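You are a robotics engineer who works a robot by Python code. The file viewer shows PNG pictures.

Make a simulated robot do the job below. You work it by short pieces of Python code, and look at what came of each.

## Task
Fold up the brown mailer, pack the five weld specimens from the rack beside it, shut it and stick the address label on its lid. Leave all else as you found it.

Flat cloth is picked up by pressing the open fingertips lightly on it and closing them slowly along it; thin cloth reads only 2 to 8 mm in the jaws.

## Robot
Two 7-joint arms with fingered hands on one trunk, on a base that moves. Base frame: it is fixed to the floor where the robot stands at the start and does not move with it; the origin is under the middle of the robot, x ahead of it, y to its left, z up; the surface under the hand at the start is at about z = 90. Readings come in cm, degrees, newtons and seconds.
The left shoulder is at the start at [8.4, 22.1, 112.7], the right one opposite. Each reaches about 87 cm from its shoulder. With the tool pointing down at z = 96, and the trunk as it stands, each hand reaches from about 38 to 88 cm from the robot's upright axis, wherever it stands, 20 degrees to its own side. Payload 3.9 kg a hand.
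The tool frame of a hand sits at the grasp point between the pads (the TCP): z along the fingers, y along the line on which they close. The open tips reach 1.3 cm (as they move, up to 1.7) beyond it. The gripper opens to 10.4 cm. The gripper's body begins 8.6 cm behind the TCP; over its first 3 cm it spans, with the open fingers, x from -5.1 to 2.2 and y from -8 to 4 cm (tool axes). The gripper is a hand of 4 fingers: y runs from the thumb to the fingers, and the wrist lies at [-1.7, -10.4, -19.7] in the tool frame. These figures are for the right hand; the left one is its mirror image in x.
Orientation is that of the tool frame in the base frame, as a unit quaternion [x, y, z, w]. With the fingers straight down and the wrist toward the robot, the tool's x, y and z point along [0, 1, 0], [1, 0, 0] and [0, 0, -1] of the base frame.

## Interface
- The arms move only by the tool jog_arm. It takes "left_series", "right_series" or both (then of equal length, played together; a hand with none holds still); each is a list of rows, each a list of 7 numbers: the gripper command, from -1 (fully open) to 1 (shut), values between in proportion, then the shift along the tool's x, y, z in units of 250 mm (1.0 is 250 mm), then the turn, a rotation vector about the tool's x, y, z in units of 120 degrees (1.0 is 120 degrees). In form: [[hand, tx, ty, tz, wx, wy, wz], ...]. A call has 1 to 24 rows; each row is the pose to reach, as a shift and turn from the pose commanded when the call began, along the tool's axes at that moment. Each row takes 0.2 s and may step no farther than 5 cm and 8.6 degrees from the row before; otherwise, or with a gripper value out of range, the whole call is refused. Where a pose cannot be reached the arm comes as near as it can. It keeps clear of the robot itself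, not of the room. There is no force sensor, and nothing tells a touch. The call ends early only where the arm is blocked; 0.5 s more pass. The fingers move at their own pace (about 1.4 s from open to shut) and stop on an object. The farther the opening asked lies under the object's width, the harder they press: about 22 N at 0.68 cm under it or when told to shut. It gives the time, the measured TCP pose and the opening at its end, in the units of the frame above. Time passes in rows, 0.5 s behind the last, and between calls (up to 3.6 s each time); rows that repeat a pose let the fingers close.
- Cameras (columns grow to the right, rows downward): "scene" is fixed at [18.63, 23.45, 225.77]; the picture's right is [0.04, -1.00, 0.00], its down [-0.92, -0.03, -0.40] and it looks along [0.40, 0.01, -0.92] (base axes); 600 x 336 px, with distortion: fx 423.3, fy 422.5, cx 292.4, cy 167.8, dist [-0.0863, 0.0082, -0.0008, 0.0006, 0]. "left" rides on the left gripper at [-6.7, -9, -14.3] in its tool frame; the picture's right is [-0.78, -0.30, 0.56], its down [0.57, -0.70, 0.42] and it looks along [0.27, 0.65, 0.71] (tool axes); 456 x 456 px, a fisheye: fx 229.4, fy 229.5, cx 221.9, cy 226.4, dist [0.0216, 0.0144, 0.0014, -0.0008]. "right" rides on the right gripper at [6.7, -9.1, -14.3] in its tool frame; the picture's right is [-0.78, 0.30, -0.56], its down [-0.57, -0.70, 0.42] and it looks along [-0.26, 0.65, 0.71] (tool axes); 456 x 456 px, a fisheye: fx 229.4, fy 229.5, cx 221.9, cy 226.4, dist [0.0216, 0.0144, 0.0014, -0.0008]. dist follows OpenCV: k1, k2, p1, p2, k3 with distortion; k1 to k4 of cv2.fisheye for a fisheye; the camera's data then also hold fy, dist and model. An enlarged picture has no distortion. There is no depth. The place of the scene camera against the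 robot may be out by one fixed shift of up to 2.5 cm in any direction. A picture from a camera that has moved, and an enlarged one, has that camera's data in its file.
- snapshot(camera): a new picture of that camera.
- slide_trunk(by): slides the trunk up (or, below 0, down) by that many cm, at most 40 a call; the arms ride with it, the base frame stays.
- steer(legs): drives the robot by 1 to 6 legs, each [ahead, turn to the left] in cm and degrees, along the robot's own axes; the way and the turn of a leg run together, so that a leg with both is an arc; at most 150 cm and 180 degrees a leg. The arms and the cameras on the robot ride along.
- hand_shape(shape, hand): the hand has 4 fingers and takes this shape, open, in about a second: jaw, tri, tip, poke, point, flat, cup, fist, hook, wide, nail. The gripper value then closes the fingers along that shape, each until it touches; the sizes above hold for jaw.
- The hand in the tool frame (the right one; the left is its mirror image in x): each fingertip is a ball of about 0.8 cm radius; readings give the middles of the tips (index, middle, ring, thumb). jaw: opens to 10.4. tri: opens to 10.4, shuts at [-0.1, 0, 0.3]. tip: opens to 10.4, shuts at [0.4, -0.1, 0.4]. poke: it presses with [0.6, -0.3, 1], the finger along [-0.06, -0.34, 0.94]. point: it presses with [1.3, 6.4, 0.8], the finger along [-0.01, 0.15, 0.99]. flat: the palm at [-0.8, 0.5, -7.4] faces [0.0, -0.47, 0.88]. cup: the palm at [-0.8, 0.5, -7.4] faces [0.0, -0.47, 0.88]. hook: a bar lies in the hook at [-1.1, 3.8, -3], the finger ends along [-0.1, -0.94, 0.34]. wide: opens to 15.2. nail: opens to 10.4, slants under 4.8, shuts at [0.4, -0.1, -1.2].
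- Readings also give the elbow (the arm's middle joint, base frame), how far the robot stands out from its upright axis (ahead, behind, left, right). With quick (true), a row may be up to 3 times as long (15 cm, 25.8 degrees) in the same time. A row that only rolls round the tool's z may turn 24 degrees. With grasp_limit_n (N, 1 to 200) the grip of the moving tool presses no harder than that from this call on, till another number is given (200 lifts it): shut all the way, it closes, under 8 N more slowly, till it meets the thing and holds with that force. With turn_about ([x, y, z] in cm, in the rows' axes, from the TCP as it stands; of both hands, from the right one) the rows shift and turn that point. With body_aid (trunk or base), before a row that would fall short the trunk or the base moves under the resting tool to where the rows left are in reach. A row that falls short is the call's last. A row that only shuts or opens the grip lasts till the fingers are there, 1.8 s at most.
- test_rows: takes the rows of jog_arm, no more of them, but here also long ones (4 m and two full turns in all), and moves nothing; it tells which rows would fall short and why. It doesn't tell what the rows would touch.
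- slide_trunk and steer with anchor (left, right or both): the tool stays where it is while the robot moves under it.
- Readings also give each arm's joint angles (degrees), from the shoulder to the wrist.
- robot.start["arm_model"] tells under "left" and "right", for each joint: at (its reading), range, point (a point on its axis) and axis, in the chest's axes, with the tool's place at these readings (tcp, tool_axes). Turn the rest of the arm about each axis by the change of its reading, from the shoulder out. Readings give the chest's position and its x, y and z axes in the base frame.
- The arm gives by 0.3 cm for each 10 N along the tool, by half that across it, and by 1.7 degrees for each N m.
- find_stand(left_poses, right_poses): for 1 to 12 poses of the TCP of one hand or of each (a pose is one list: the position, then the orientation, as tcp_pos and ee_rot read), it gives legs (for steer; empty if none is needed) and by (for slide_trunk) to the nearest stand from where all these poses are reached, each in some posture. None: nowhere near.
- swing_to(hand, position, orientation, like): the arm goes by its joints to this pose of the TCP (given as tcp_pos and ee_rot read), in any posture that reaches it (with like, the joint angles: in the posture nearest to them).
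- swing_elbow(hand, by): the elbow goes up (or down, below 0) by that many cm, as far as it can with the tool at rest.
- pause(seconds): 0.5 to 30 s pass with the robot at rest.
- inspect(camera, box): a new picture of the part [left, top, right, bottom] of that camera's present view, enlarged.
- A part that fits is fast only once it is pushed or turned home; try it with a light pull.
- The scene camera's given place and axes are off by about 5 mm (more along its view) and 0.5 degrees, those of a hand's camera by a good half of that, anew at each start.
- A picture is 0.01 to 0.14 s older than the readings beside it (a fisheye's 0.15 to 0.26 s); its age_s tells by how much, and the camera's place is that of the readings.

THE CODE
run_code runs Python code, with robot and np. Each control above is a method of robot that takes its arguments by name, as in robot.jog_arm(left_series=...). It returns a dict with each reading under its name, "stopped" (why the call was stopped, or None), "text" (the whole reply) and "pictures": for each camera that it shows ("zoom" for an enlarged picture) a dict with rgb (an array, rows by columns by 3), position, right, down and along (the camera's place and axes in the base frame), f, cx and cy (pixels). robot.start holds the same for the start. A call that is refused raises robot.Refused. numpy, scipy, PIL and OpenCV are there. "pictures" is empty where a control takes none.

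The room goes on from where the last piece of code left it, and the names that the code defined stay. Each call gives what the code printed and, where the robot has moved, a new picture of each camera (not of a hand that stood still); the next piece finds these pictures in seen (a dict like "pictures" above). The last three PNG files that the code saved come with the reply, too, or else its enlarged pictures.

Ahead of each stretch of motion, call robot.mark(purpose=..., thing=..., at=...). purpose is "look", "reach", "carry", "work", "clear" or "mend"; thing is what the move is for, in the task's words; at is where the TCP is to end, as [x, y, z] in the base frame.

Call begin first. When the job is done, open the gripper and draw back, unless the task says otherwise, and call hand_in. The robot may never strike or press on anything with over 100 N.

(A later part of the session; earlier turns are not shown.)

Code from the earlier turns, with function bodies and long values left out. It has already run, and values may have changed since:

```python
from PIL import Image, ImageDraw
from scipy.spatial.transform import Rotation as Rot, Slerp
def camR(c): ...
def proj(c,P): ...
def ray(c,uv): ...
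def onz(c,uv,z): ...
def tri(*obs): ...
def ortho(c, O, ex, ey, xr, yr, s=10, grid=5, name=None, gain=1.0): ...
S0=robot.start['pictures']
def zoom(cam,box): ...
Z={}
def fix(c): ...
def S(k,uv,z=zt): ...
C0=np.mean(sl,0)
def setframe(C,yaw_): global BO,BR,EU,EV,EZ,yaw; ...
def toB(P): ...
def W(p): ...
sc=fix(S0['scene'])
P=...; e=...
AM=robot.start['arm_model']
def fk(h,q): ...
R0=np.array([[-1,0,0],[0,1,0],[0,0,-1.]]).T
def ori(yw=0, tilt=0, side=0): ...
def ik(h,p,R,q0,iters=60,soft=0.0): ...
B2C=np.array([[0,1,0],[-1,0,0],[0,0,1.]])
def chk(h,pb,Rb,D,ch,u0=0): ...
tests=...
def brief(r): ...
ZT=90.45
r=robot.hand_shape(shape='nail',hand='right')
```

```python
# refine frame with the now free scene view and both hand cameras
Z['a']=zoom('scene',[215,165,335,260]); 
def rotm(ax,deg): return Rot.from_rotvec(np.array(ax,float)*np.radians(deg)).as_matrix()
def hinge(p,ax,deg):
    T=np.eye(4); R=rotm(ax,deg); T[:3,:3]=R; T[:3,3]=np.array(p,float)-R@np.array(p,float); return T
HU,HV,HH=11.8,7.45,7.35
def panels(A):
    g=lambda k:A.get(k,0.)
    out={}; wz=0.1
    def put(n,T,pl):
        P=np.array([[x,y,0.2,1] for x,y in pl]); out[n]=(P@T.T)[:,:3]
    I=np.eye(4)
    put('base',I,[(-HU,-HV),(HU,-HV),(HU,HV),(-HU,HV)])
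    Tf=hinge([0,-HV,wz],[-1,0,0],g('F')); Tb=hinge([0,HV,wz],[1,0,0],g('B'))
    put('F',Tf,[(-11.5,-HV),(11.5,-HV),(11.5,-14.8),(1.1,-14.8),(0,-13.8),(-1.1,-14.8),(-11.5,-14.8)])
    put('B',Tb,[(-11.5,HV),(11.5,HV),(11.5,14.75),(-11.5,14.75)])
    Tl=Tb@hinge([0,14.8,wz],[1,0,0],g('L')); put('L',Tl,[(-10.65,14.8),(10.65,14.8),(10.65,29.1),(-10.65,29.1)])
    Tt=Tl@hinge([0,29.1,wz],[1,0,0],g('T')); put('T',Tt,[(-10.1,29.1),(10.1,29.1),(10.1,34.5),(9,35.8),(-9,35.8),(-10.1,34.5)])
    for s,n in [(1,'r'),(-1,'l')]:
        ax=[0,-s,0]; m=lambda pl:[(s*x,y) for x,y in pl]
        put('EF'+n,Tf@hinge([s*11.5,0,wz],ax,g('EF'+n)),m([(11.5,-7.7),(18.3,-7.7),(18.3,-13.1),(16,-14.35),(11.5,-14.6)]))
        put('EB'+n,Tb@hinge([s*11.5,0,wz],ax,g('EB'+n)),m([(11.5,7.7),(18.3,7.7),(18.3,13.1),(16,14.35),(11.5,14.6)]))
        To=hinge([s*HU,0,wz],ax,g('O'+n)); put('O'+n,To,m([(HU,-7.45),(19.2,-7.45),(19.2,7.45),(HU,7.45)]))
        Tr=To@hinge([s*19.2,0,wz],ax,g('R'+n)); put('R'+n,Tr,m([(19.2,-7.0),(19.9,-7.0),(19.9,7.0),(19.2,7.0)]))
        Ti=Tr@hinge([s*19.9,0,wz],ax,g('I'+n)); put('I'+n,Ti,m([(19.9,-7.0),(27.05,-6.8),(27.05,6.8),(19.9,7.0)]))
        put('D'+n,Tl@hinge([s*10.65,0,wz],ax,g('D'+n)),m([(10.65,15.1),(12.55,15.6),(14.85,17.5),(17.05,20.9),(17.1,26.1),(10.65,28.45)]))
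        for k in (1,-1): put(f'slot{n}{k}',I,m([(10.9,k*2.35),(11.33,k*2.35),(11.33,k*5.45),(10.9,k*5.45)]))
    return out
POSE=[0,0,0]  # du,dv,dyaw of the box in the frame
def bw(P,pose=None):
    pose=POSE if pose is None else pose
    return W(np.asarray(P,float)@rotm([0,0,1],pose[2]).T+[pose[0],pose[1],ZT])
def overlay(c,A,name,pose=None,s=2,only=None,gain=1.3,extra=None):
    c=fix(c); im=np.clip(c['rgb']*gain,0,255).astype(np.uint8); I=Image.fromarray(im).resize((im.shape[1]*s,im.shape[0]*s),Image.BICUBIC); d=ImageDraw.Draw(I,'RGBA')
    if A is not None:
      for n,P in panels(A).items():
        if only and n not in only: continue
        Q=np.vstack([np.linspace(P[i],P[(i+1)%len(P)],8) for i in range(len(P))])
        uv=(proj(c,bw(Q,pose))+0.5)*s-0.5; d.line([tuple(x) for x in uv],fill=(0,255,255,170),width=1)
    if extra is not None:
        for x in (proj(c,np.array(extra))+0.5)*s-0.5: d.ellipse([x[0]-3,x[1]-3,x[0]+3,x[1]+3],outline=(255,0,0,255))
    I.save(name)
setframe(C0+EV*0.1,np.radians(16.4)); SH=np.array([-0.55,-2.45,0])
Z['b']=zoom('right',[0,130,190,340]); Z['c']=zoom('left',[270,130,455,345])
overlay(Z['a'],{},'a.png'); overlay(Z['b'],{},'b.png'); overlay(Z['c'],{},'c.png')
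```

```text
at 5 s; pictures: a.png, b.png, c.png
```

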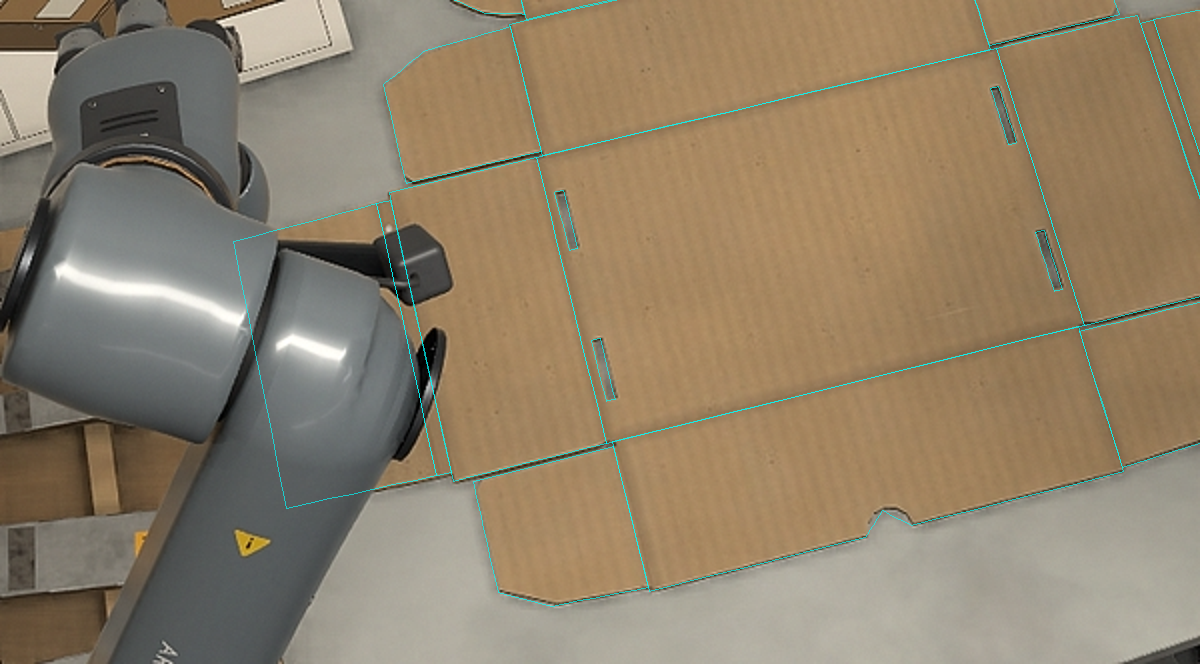

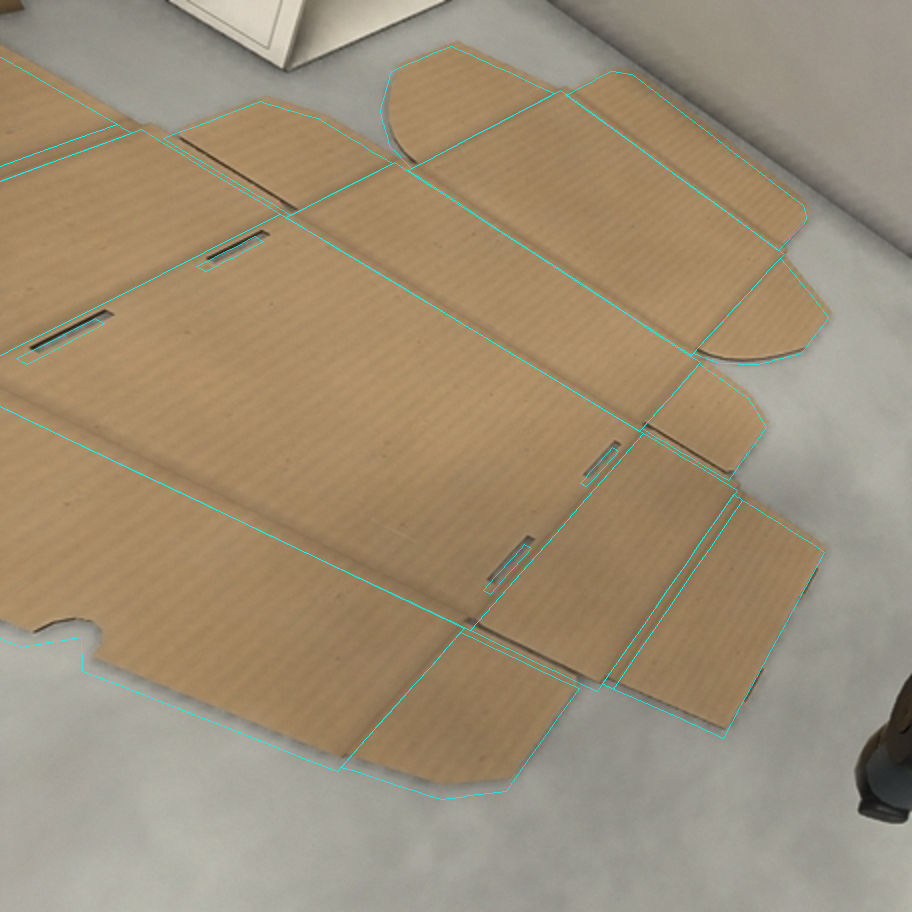

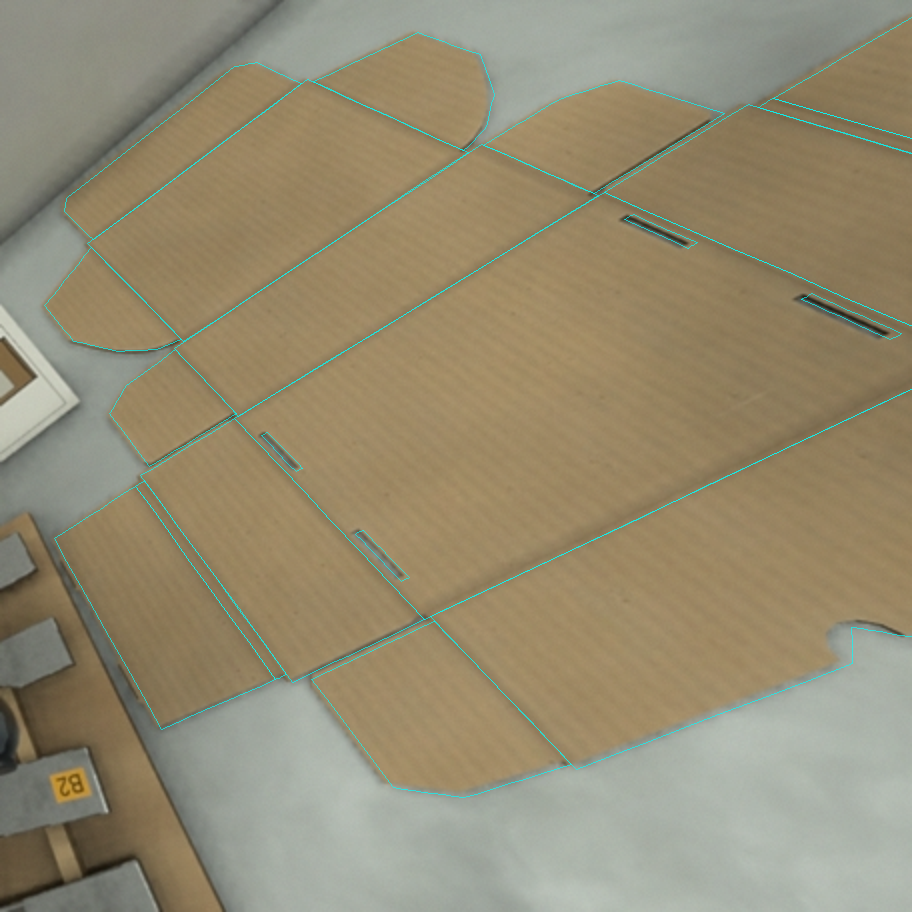

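```python
LAST=r
CMD={}
def sync(h,r=None,g=None):
    r=LAST if r is None else r
    old=CMD.get(h,[0,0,-1.])[2]
    CMD[h]=[toB(r[h+'_tcp_pos'])-[0,0,ZT],BR.T@Rot.from_quat(r[h+'_ee_rot']).as_matrix(),old if g is None else g]
sync('left');sync('right')
def G(gap,full=10.4): return float(np.clip(1-2*gap/full,-1,1))
def wp(p=None,R=None,g=None,v=4.5,a=8.0,n=None): return dict(p=p,R=R,g=g,v=v,a=a,n=n)
def expand(h,wps):
    p,R,g=CMD[h]; out=[]
    for w in wps:
        p1=p if w['p'] is None else np.array(w['p'],float); R1=R if w['R'] is None else w['R']; g1=g if w['g'] is None else w['g']
        rv=Rot.from_matrix(R.T@R1).as_rotvec()
        n=max(1,int(np.ceil(np.linalg.norm(p1-p)/w['v']-1e-6)),int(np.ceil(np.degrees(np.linalg.norm(rv))/w['a']-1e-6)),w['n'] or 1)
        for i in range(1,n+1):
            t=i/n; out.append([p+(p1-p)*t,R@Rot.from_rotvec(rv*t).as_matrix(),g+(g1-g)*t])
        p,R,g=p1,R1,g1
    return out
def torows(base,seq):
    p0,R0_,_=base
    return [[float(np.clip(g,-1,1))]+(R0_.T@(p-p0)/25).tolist()+(np.degrees(Rot.from_matrix(R0_.T@R).as_rotvec())/120).tolist() for p,R,g in seq]
def seqs(left,right):
    Sq={h:expand(h,w) for h,w in (('left',left),('right',right)) if w}
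    n=max(len(s) for s in Sq.values())
    for h in Sq: Sq[h]+= [Sq[h][-1]]*(n-len(Sq[h]))
    return Sq,n
def test(left=None,right=None):
    Sq,n=seqs(left,right)
    idx=sorted(set(np.linspace(0,n-1,min(n,24)).round().astype(int)))
    r=robot.test_rows(**{h+'_series':torows(CMD[h],[Sq[h][i] for i in idx]) for h in Sq}); print(n,'rows:',r['text'][:900]); return r
def move(left=None,right=None,quiet=False,**kw):
    global LAST
    Sq,n=seqs(left,right)
    k=int(np.ceil(n/24)); cuts=np.linspace(0,n,k+1).round().astype(int)
    for a,b in zip(cuts[:-1],cuts[1:]):
        r=robot.jog_arm(**{h+'_series':torows(CMD[h],Sq[h][a:b]) for h in Sq},**kw); LAST=r
        for h in Sq: CMD[h]=list(Sq[h][b-1])
        extra=[l for l in r['text'].split('\n') if not any(l.startswith(x) for x in ['clock','left_','right_','trunk travel','robot x','stands out','chest '])]
        if extra: print('NOTE',extra)
        if r['stopped']: print('STOPPED',r['stopped']); break
    if not quiet: rep()
    return r
def meas(h,r=None):
    r=LAST if r is None else r
    return toB(r[h+'_tcp_pos'])-[0,0,ZT],BR.T@Rot.from_quat(r[h+'_ee_rot']).as_matrix()
def tips(h,r=None):
    r=LAST if r is None else r
    p,R=meas(h,r); return p+np.array(r[h+'_fingertips'])@R.T
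def rep():
    r=LAST; print('t',r['clock'])
    for h in ['left','right']:
        p,R=meas(h); print(f" {h} p{p} err{p-CMD[h][0]} rot{np.degrees(Rot.from_matrix(R@CMD[h][1].T).as_rotvec())} gap {r[h+'_finger_gap']} q{np.round(r[h+'_joint angles']).astype(int).tolist()}\n    tool tips {r[h+'_fingertips']}\n    box tips {np.round(tips(h),2).tolist()}")
def mark(purpose,thing,p): robot.mark(purpose=purpose,thing=thing,at=[round(float(x),1) for x in W(np.array(p,float)+[0,0,ZT])])
L=[wp((-6,1.5,4.0),ori(-75),G(4.0))]
Rr=[wp((6,-13.6,4.0),ori(0),G(3.6),n=10)]
test(L,Rr)
```

```text
10 rows: every row is in reach
left fingertips at the last pose, as now bent (base frame): [[66.9, 19.2, 94.1], [68.9, 20.4, 94.0], [71.0, 21.6, 94.4], [61.7, 30.0, 94.3]]
right fingertips at the last pose, as now bent (base frame): [[59.0, 11.8, 94.0], [53.8, 7.8, 98.8], [53.9, 5.9, 99.2], [48.0, 7.3, 94.3]]
at 5 s; pictures: scene
```

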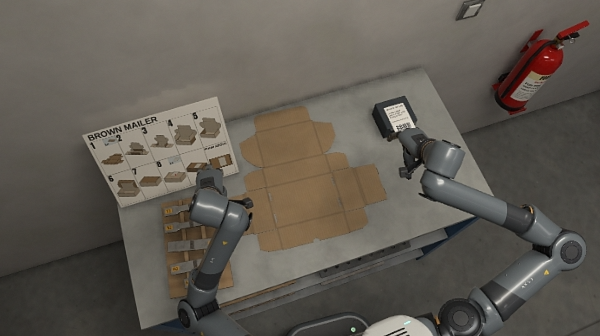

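```python
mark('reach','brown mailer',(6,-13.6,4))
r=move(L,Rr)
```

```text
NOTE ["left joints allow a turn about the tool's z of: [140.0, -130.0]", "right joints allow a turn about the tool's z of: [70.0, -260.0]"]
t 7.3
 left p[-6.08  1.69  3.94] err[-0.08  0.19 -0.06] rot[0.   0.11 0.4 ] gap 4.01 q[40, 32, -30, 94, 69, -79, -31]
    tool tips [[-0.86, 2.72, 0.4], [1.1, 2.8, 0.46], [3.18, 2.84, 0.16], [-0.07, -2.69, 0.33]]
    box tips [[-3.23, 1.58, 3.53], [-3.68, 3.49, 3.48], [-4.19, 5.51, 3.78], [-8.66, 0.91, 3.62]]
 right p[  5.92 -13.52   3.92] err[-0.08  0.08 -0.08] rot[-0.02 -0.16  0.02] gap 3.75 q[58, 56, -82, 137, 25, -86, 98]
    tool tips [[0.91, 2.35, -1.32], [-1.11, -0.31, -4.65], [-3.05, -0.69, -5.48], [0.12, -2.56, -1.47]]
    box tips [[5.01, -11.17, 5.24], [7.02, -13.83, 8.57], [8.95, -14.21, 9.41], [5.8, -16.08, 5.39]]
at 7 s; pictures: scene, right, left
```

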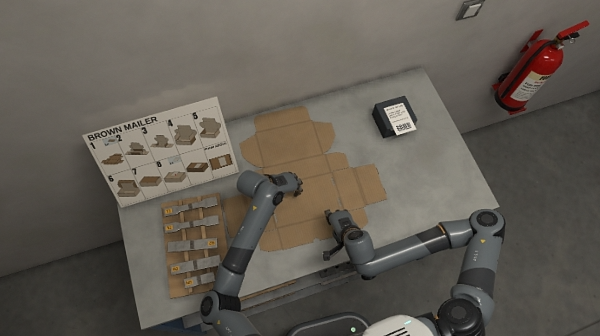

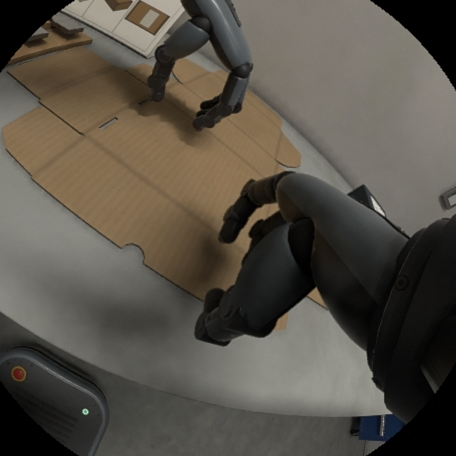

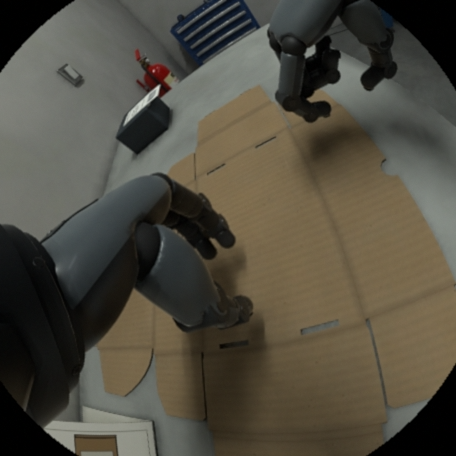

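```python
def zoomat(cam,pb,half):
    c=fix(seen[cam]) if cam in seen else fix(robot.snapshot(camera=cam)['pictures'][cam])
    P=W(np.array(pb,float)+[0,0,ZT]); uv=proj(c,P); d=np.linalg.norm(P-c['position']); hp=half/d*c['f']
    H,Wd=c['rgb'].shape[:2]; hx=hp*Wd/H
    box=[max(0,uv[0]-hx),max(0,uv[1]-hp),min(Wd,uv[0]+hx),min(H,uv[1]+hp)]
    return fix(zoom(cam,box))
z=zoomat('left',(5.5,-13.5,5.5),6)
ortho(z,W([5.8,0,ZT]),-EV,EZ,(8,20),(2,11),s=70,grid=1,name='side.png',gain=2.0)
z2=zoomat('right',(5.8,-16,5.3),2.6)
overlay(z2,None,'b.png',gain=2.2,extra=[W(t+[0,0,ZT]) for t in tips('right')])
overlay(z,None,'a.png',gain=2.0,extra=[W(t+[0,0,ZT]) for t in tips('right')])
```

```text
at 7 s; pictures: side.png, b.png, a.png
```

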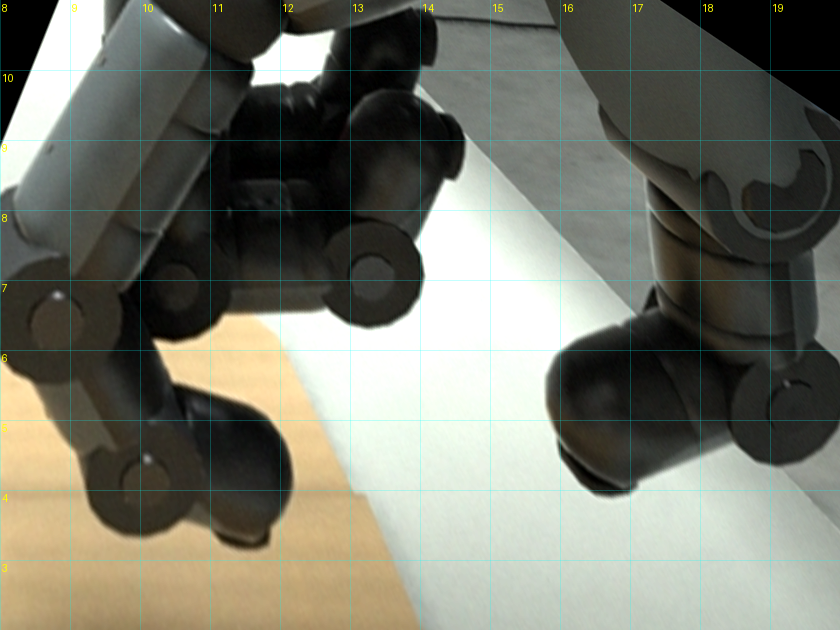

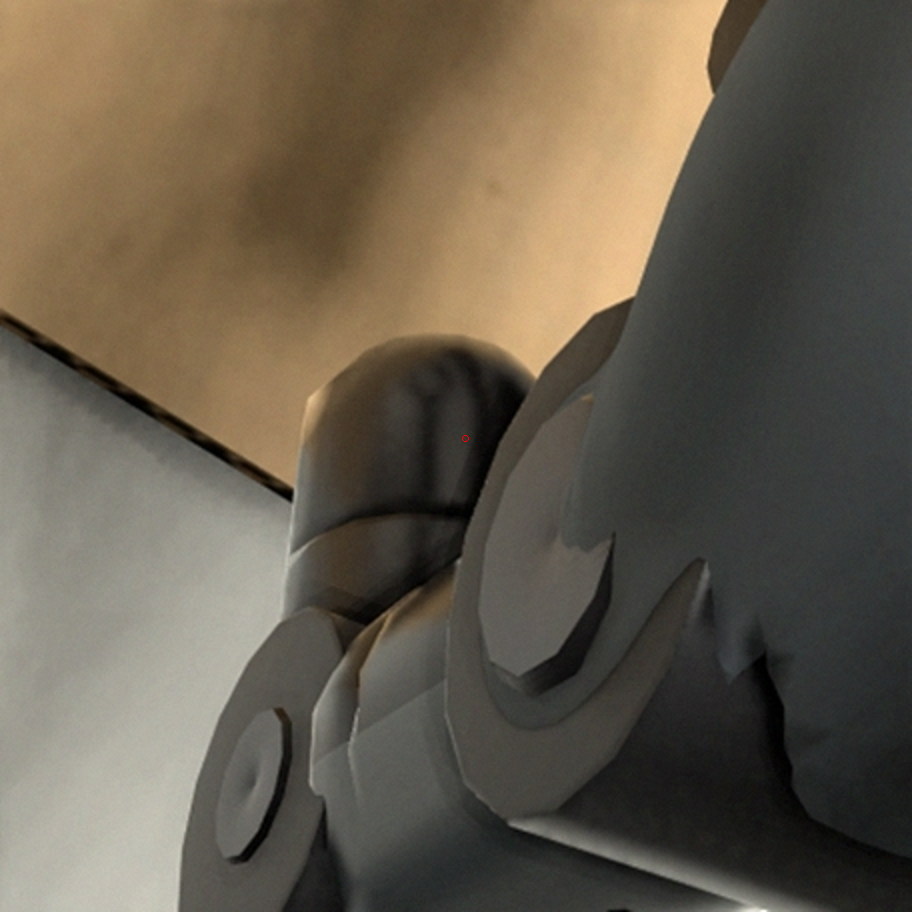

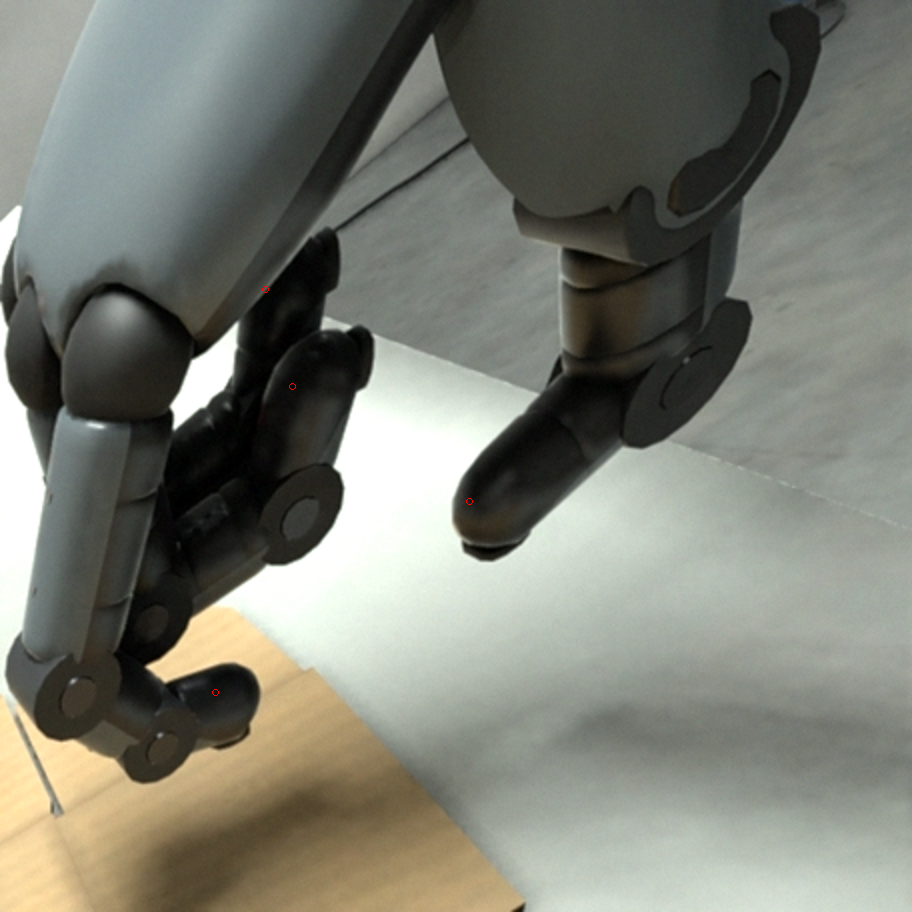

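```python
TH={'right':np.array([0.12,-2.56,-1.47]),'left':np.array([-0.12,-2.56,-1.47])}
def at(tip,R,off): return np.array(tip,float)-R@np.array(off,float)
Rn=ori(0,7)
mark('reach','brown mailer',at((6,-16.2,0.9),Rn,TH['right']))
r=move([wp((-6,1.5,1.9),n=2),wp((-6,1.5,1.0),n=3)],[wp(at((6,-16.2,1.8),Rn,TH['right']),Rn,n=2),wp(at((6,-16.2,0.9),Rn,TH['right']),Rn,n=3)])
```

```text
NOTE ["left joints allow a turn about the tool's z of: [90.0, -150.0]", "right joints allow a turn about the tool's z of: [40.0, -90.0]"]
t 8.6
 left p[-5.92  1.68  1.16] err[0.08 0.18 0.16] rot[0.  0.  0.4] gap 4.02 q[38, 31, -31, 92, 68, -76, -34]
    tool tips [[-0.86, 2.72, 0.4], [1.1, 2.8, 0.46], [3.18, 2.84, 0.16], [-0.06, -2.88, 0.35]]
    box tips [[-3.07, 1.57, 0.76], [-3.51, 3.49, 0.7], [-4.03, 5.5, 1.0], [-8.68, 0.86, 0.81]]
 right p[  6.23 -13.42  -0.28] err[ 0.11  0.06 -0.03] rot[-0.07 -0.26 -0.04] gap 3.59 q[52, 54, -90, 133, 7, -84, 102]
    tool tips [[0.78, 2.43, -1.22], [-1.12, -0.38, -4.57], [-2.97, -0.69, -5.37], [0.08, -2.71, -1.32]]
    box tips [[5.44, -11.16, 1.22], [7.33, -14.35, 4.22], [9.17, -14.76, 4.98], [6.14, -16.27, 0.7]]
at 9 s; pictures: scene, right, left
```

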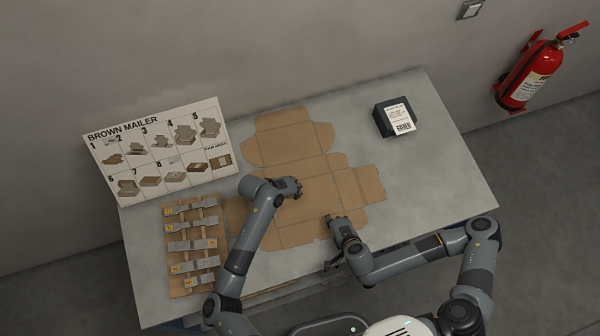

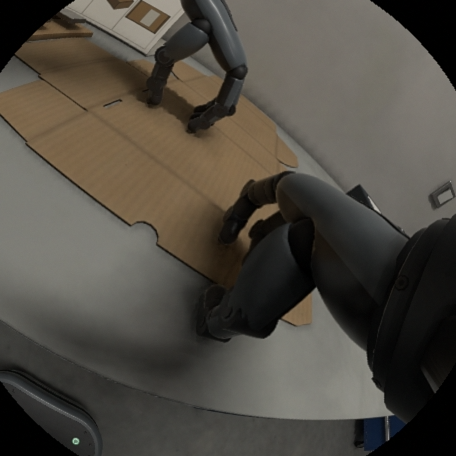

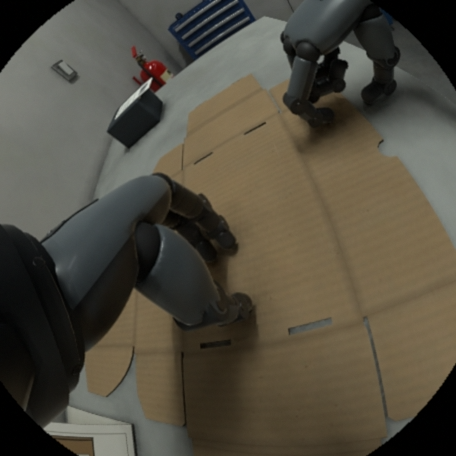

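```python
z=zoomat('left',(5.5,-13.5,0.5),5); overlay(z,{},'a.png',gain=2.0,extra=[W(t+[0,0,ZT]) for t in tips('right')]); Z['x1']=z
z2=zoomat('right',(-7,0,0.5),7); overlay(z2,{},'b.png',gain=2.0,extra=[W(t+[0,0,ZT]) for t in tips('left')]); Z['x2']=z2
z3=zoomat('left',(-9,0,0.5),7); overlay(z3,{},'c.png',gain=1.6,extra=[W(t+[0,0,ZT]) for t in tips('left')]); Z['x3']=z3
```

```text
at 9 s; pictures: a.png, b.png, c.png
```

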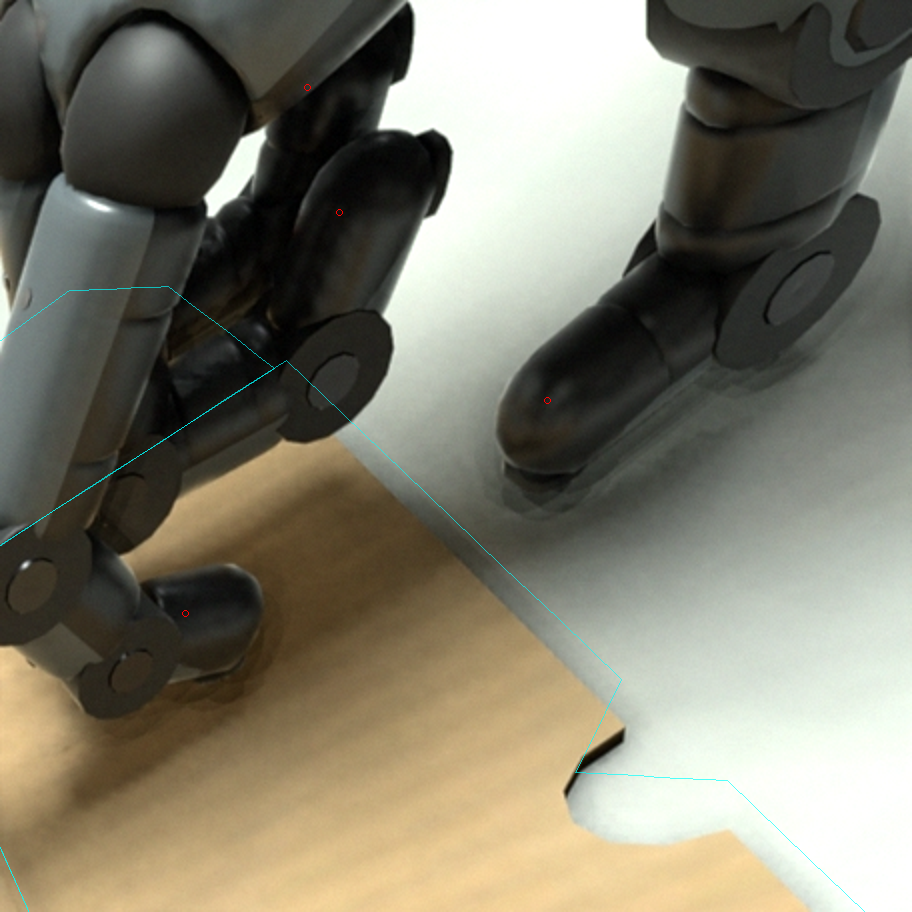

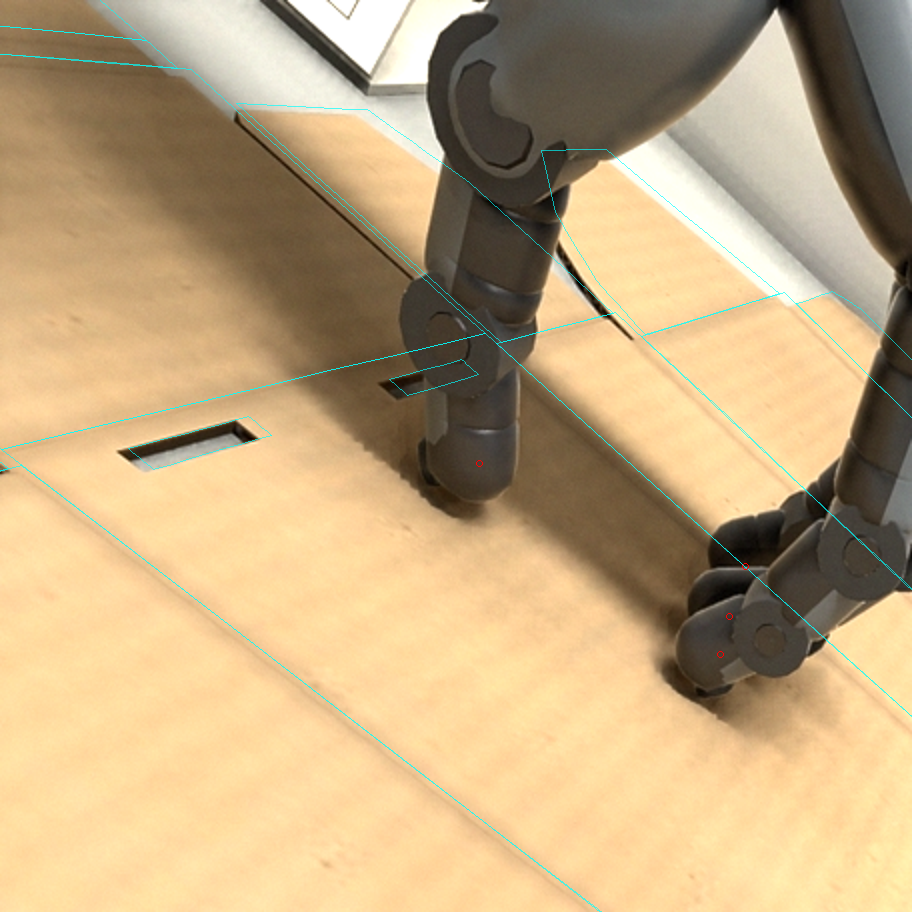

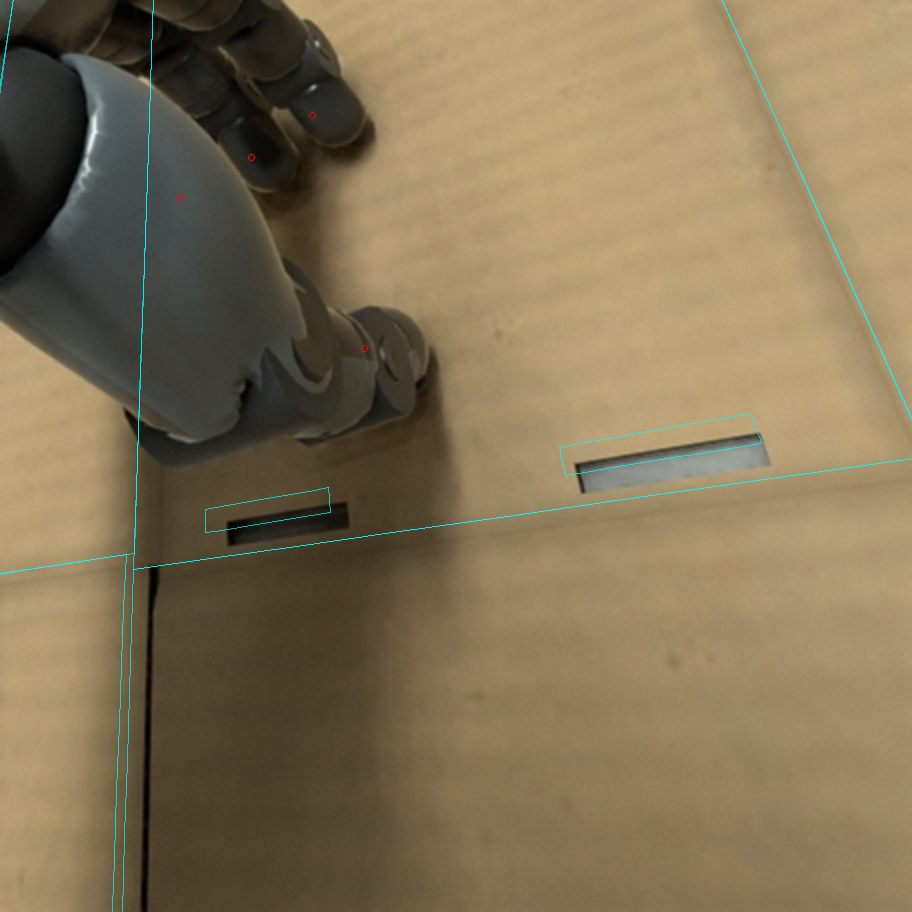

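```python
def h2(uv): return ((uv[0]+0.5)/2-0.5,(uv[1]+0.5)/2-0.5)
for a,b in [((118,452),(770,465)),((237,420),(582,493)),((262,438),(575,463)),((145,472),(761,433))]:
    P,e=tri((Z['x2'],h2(a)),(Z['x3'],h2(b))); print(toB(P),e)
# bundle adjustment: unknown mount errors of both cameras, pose and height of the blank
obs=[]
def add(k,h,lst,half=False):
    for pm,uv in lst: obs.append((k,h,np.array(pm,float),np.array(h2(uv) if half else uv,float)))
add('x2','right',[((-11.33,-5.45),(118,452)),((-11.33,-2.35),(237,420)),((-10.9,-2.35),(262,438)),((-10.9,-5.45),(145,472)),((-11.33,2.35),(378,385))],True)
add('x3','left',[((-11.33,-5.45),(770,465)),((-11.33,-2.35),(582,493)),((-10.9,-2.35),(575,463)),((-10.9,-5.45),(761,433)),((-11.33,2.35),(350,527)),((-10.9,2.35),(347,502)),((-10.9,5.45),(226,522)),((-11.33,5.45),(229,546))],True)
add('x1','left',[((1.1,-14.8),(624,728)),((-1.1,-14.8),(731,829))],True)
add('l1','left',[((27.05,-6.8),(346,166)),((27.05,6.8),(143,150)),((11.115,-3.9),(138,326)),((11.115,3.9),(50,293)),((11.5,-14.8),(332,394))])
add('l2','left',[((-11.115,-3.9),(186,150)),((-11.115,3.9),(108,66)),((-27.05,-6.8),(34,388)),((-11.5,-14.8),(346,332))])
add('r1','right',[((27.05,-6.8),(406,359)),((27.05,6.8),(445,274)),((11.115,-3.9),(222,261)),((11.115,3.9),(271,212)),((11.5,-14.8),(136,358))])
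add('b','right',[((-11.115,-3.9),(71,330)),((-11.115,3.9),(236,246)),((11.115,-3.9),(510,561)),((11.115,3.9),(603,460)),((27.05,-6.8),(724,727)),((27.05,6.8),(825,547)),((-1.1,-14.8),(33,632)),((1.1,-14.8),(97,656))],True)
add('c','left',[((-11.115,-3.9),(379,553)),((-11.115,3.9),(281,450)),((11.115,-3.9),(845,316)),((11.115,3.9),(657,231)),((-27.05,-6.8),(162,730)),((-27.05,6.8),(54,540))],True)
CAL={'left':np.zeros(6),'right':np.zeros(6)}
def applycal(c,x):
    c=dict(c); M=camR(c); M2=Rot.from_rotvec(np.radians(x[3:])).as_matrix().T@M
    c['position']=np.array(c['position'])+M.T@x[:3]; c['right'],c['down'],c['along']=M2; return c
keys=sorted(set(o[0] for o in obs))
from scipy.optimize import least_squares
def res(x):
    cal={'left':x[:6],'right':x[6:12]}; du,dv,dy,dz,sc_=x[12:17]; nz=x[17:].reshape(-1,6); out=[]
    grp={'x1':0,'x3':0,'x2':1,'l1':2,'l2':2,'r1':3,'b':4,'c':5}
    for k,h,pm,uv in obs:
        c=applycal(Z[k],cal[h]+nz[grp[k]]); P=bw([pm[0]*(1+sc_),pm[1]*(1+sc_),0.2+dz],[du,dv,dy])
        d=ray(c,uv); q=P-c['position']; out+=list((q-d*(d@q))/0.05)
    out+=list(x[:12]/0.3)+list(x[17:]/0.09)+[sc_/0.01]
    return np.array(out)
sol=least_squares(res,np.zeros(17+36)); x=sol.x; print(x[:6],x[6:12],x[12:17]*[1,1,1,1,100],np.sqrt(np.mean(sol.fun**2)))
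cov=np.linalg.inv(sol.jac.T@sol.jac); print(np.sqrt(np.diag(cov))[:17])
```

```text
[-11.56  -5.4   90.42] [0.06, 0.06]
[-11.54  -2.45  90.46] [0.08, 0.08]
[-11.08  -2.45  90.49] [0.09, 0.09]
[-11.11  -5.43  90.45] [0.07, 0.07]
[-0.15 -0.15  0.02 -0.29 -0.02  0.2 ] [ 0.06  0.3   0.05 -0.13 -0.14 -0.16] [-0.07  0.23  0.1  -0.6   0.91] 0.7424801095176227
[0.15 0.15 0.18 0.17 0.16 0.14 0.18 0.17 0.18 0.17 0.16 0.15 0.12 0.11 0.18 0.23 0.  ]
at 9 s; pictures: none, as the robot has not moved
```

```python
r=move([wp((-6,1.5,0.5),n=2)],[wp(at((6,-16.1,0.5),Rn,TH['right']),Rn,n=2)])
z=zoomat('left',(5.5,-13.5,0.3),5); overlay(z,None,'a.png',gain=2.0,extra=[W(t+[0,0,ZT]) for t in tips('right')])
```

```text
NOTE ["left joints allow a turn about the tool's z of: [90.0, -150.0]", "right joints allow a turn about the tool's z of: [40.0, -100.0]"]
t 9.5
 left p[-5.96  1.66  1.18] err[0.04 0.16 0.68] rot[0.12 0.11 0.4 ] gap 3.95 q[38, 31, -31, 92, 68, -76, -34]
    tool tips [[-0.89, 2.76, 0.43], [1.1, 2.8, 0.46], [3.18, 2.84, 0.16], [0.0, -2.78, 0.34]]
    box tips [[-3.06, 1.54, 0.74], [-3.55, 3.47, 0.72], [-4.06, 5.48, 1.02], [-8.64, 0.92, 0.84]]
 right p[  6.16 -13.43  -0.52] err[ 0.04 -0.06  0.13] rot[-0.05 -0.1  -0.03] gap 3.62 q[52, 54, -90, 133, 7, -83, 102]
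    tool tips [[0.78, 2.43, -1.22], [-1.12, -0.38, -4.57], [-2.97, -0.69, -5.37], [0.08, -2.71, -1.32]]
    box tips [[5.38, -11.17, 0.98], [7.28, -14.37, 3.97], [9.12, -14.77, 4.73], [6.08, -16.28, 0.46]]
at 9 s; pictures: scene, a.png
```

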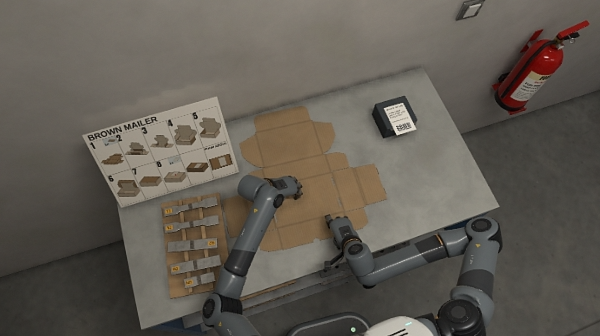

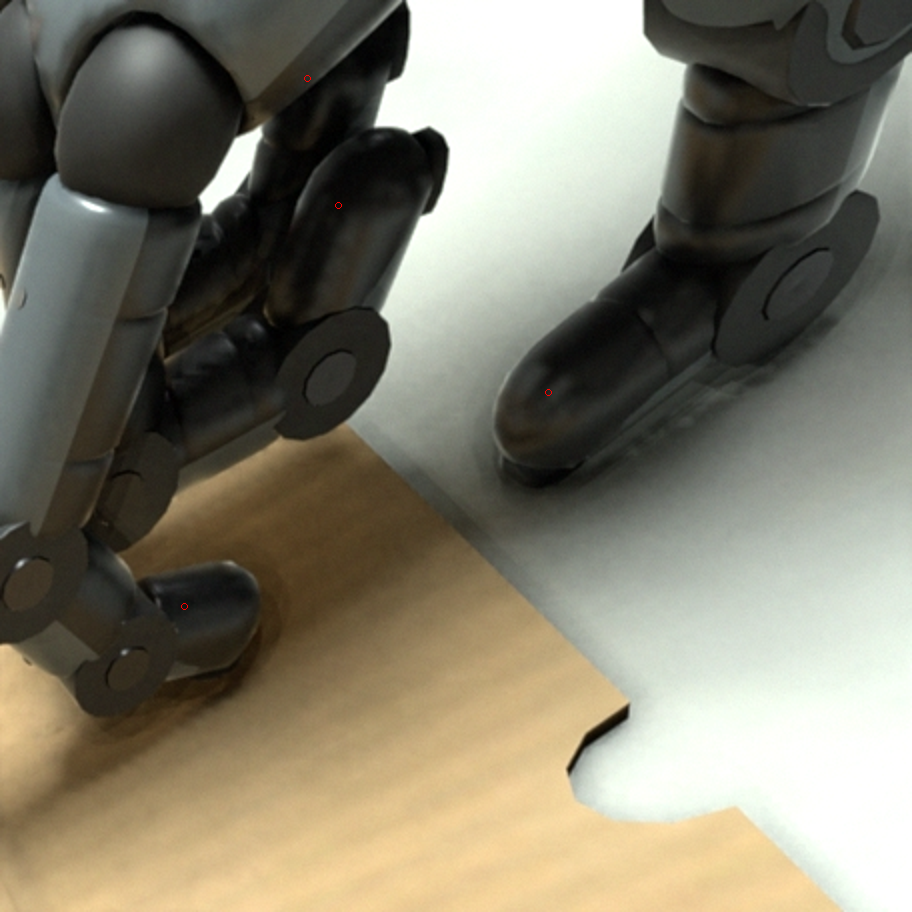

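```python
ZT=90.0
for h in CMD: CMD[h][0]=CMD[h][0]+[0,0,0.45]
TH={'right':np.array([0.1,-2.65,-1.38]),'left':np.array([-0.1,-2.65,-1.38])}
p=CMD['right'][0]+[0,1.6,-0.05]
mark('work','brown mailer: front wall',p)
r=move(None,[wp(p,n=5)])
z=zoomat('left',(5.5,-13.5,0.7),5); overlay(z,None,'a.png',gain=2.0,extra=[W(t+[0,0,ZT]) for t in tips('right')])
```

```text
NOTE ["right joints allow a turn about the tool's z of: [70.0, -90.0]"]
t 11.0
 left p[-5.97  1.65  1.6 ] err[0.03 0.15 0.65] rot[ 0.34 -0.    0.4 ] gap 4.1 q[38, 31, -31, 92, 68, -76, -34]
    tool tips [[-0.84, 2.72, 0.43], [1.1, 2.8, 0.46], [3.18, 2.84, 0.16], [-0.03, -2.99, 0.37]]
    box tips [[-3.12, 1.57, 1.17], [-3.56, 3.46, 1.15], [-4.08, 5.48, 1.46], [-8.84, 0.83, 1.22]]
 right p[  6.23 -12.06  -0.13] err[ 0.11 -0.28  0.12] rot[-0.38 -0.06  0.04] gap 3.73 q[54, 54, -89, 131, 9, -81, 102]
    tool tips [[0.78, 2.43, -1.22], [-1.12, -0.38, -4.57], [-2.97, -0.69, -5.37], [0.05, -2.8, -1.29]]
    box tips [[5.45, -9.79, 1.36], [7.35, -12.96, 4.37], [9.2, -13.36, 5.13], [6.19, -14.99, 0.83]]
at 11 s; pictures: scene, right, a.png
```

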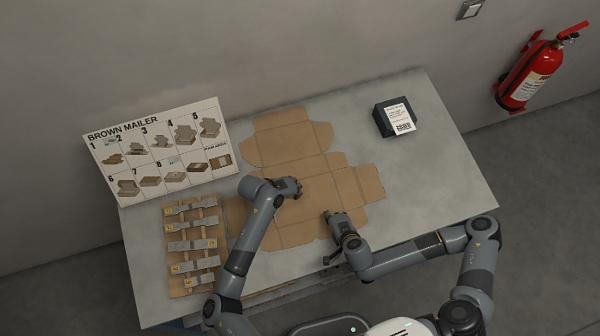

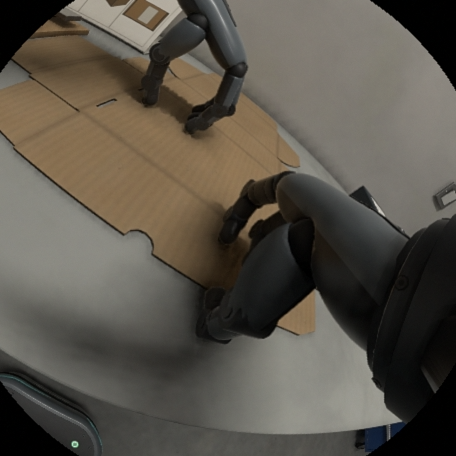

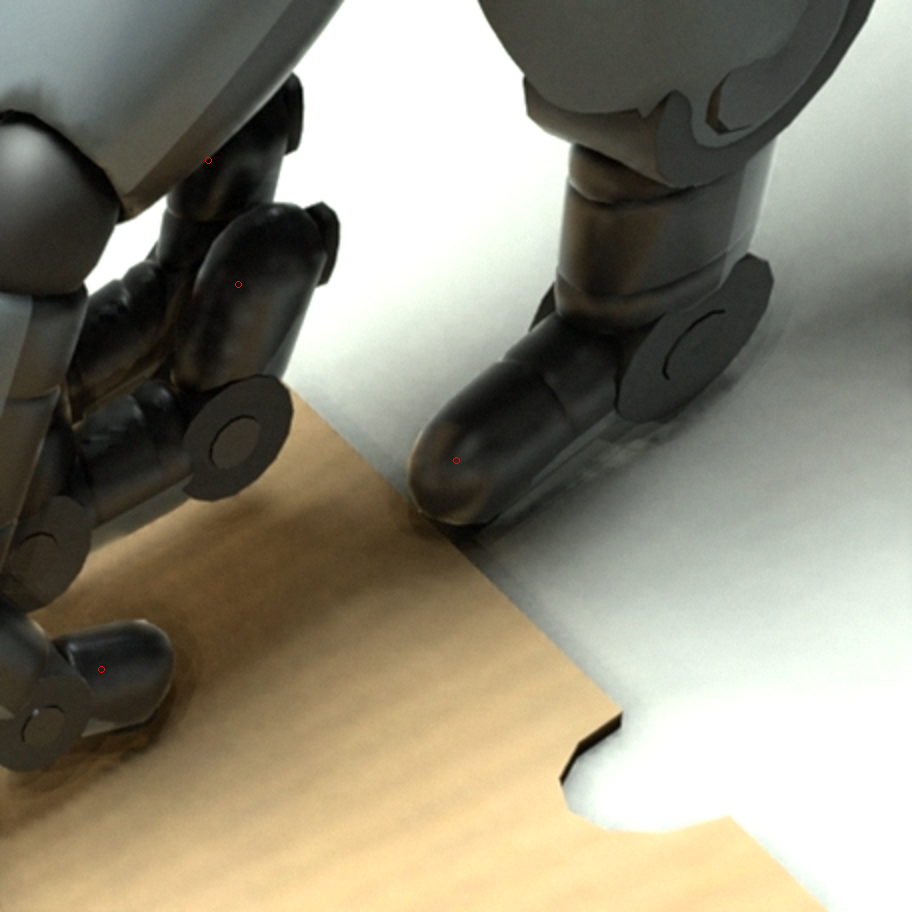

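```python
def arc(h,off,hp,ax,degs,R=None):
    p,Rc,g=CMD[h]; t=p+Rc@np.array(off); hp=np.array(hp,float)
    return [wp(hp+rotm(ax,a)@(t-hp)-Rc@np.array(off)) for a in degs]
w=arc('right',TH['right']+[0,0.4,0.7],(6,-7.25,0.1),(-1,0,0),[2,5,9,14,20])
mark('work','brown mailer: front wall',w[-1]['p'])
r=move(None,w)
z=zoomat('left',(5.5,-13,2),6); overlay(z,None,'a.png',gain=2.0,extra=[W(t+[0,0,ZT]) for t in tips('right')])
```

```text
NOTE ["right joints allow a turn about the tool's z of: [70.0, -80.0]"]
t 12.9
 left p[-6.2   1.66  1.5 ] err[-0.2   0.16  0.55] rot[ 0.11 -0.    0.29] gap 4.13 q[38, 31, -31, 92, 68, -76, -34]
    tool tips [[-0.87, 2.82, 0.39], [1.1, 2.8, 0.46], [3.18, 2.84, 0.16], [-0.03, -2.99, 0.37]]
    box tips [[-3.25, 1.56, 1.11], [-3.79, 3.46, 1.04], [-4.3, 5.48, 1.35], [-9.07, 0.84, 1.13]]
 right p[  6.21 -11.32   2.04] err[ 0.09  0.03 -0.05] rot[-0.07 -0.26 -0.04] gap 3.66 q[55, 55, -87, 132, 12, -83, 100]
    tool tips [[0.78, 2.43, -1.22], [-1.12, -0.38, -4.57], [-2.97, -0.69, -5.37], [0.01, -2.74, -1.33]]
    box tips [[5.43, -9.06, 3.54], [7.31, -12.25, 6.54], [9.16, -12.66, 7.3], [6.2, -14.2, 3.03]]
at 13 s; pictures: scene, right, a.png
```

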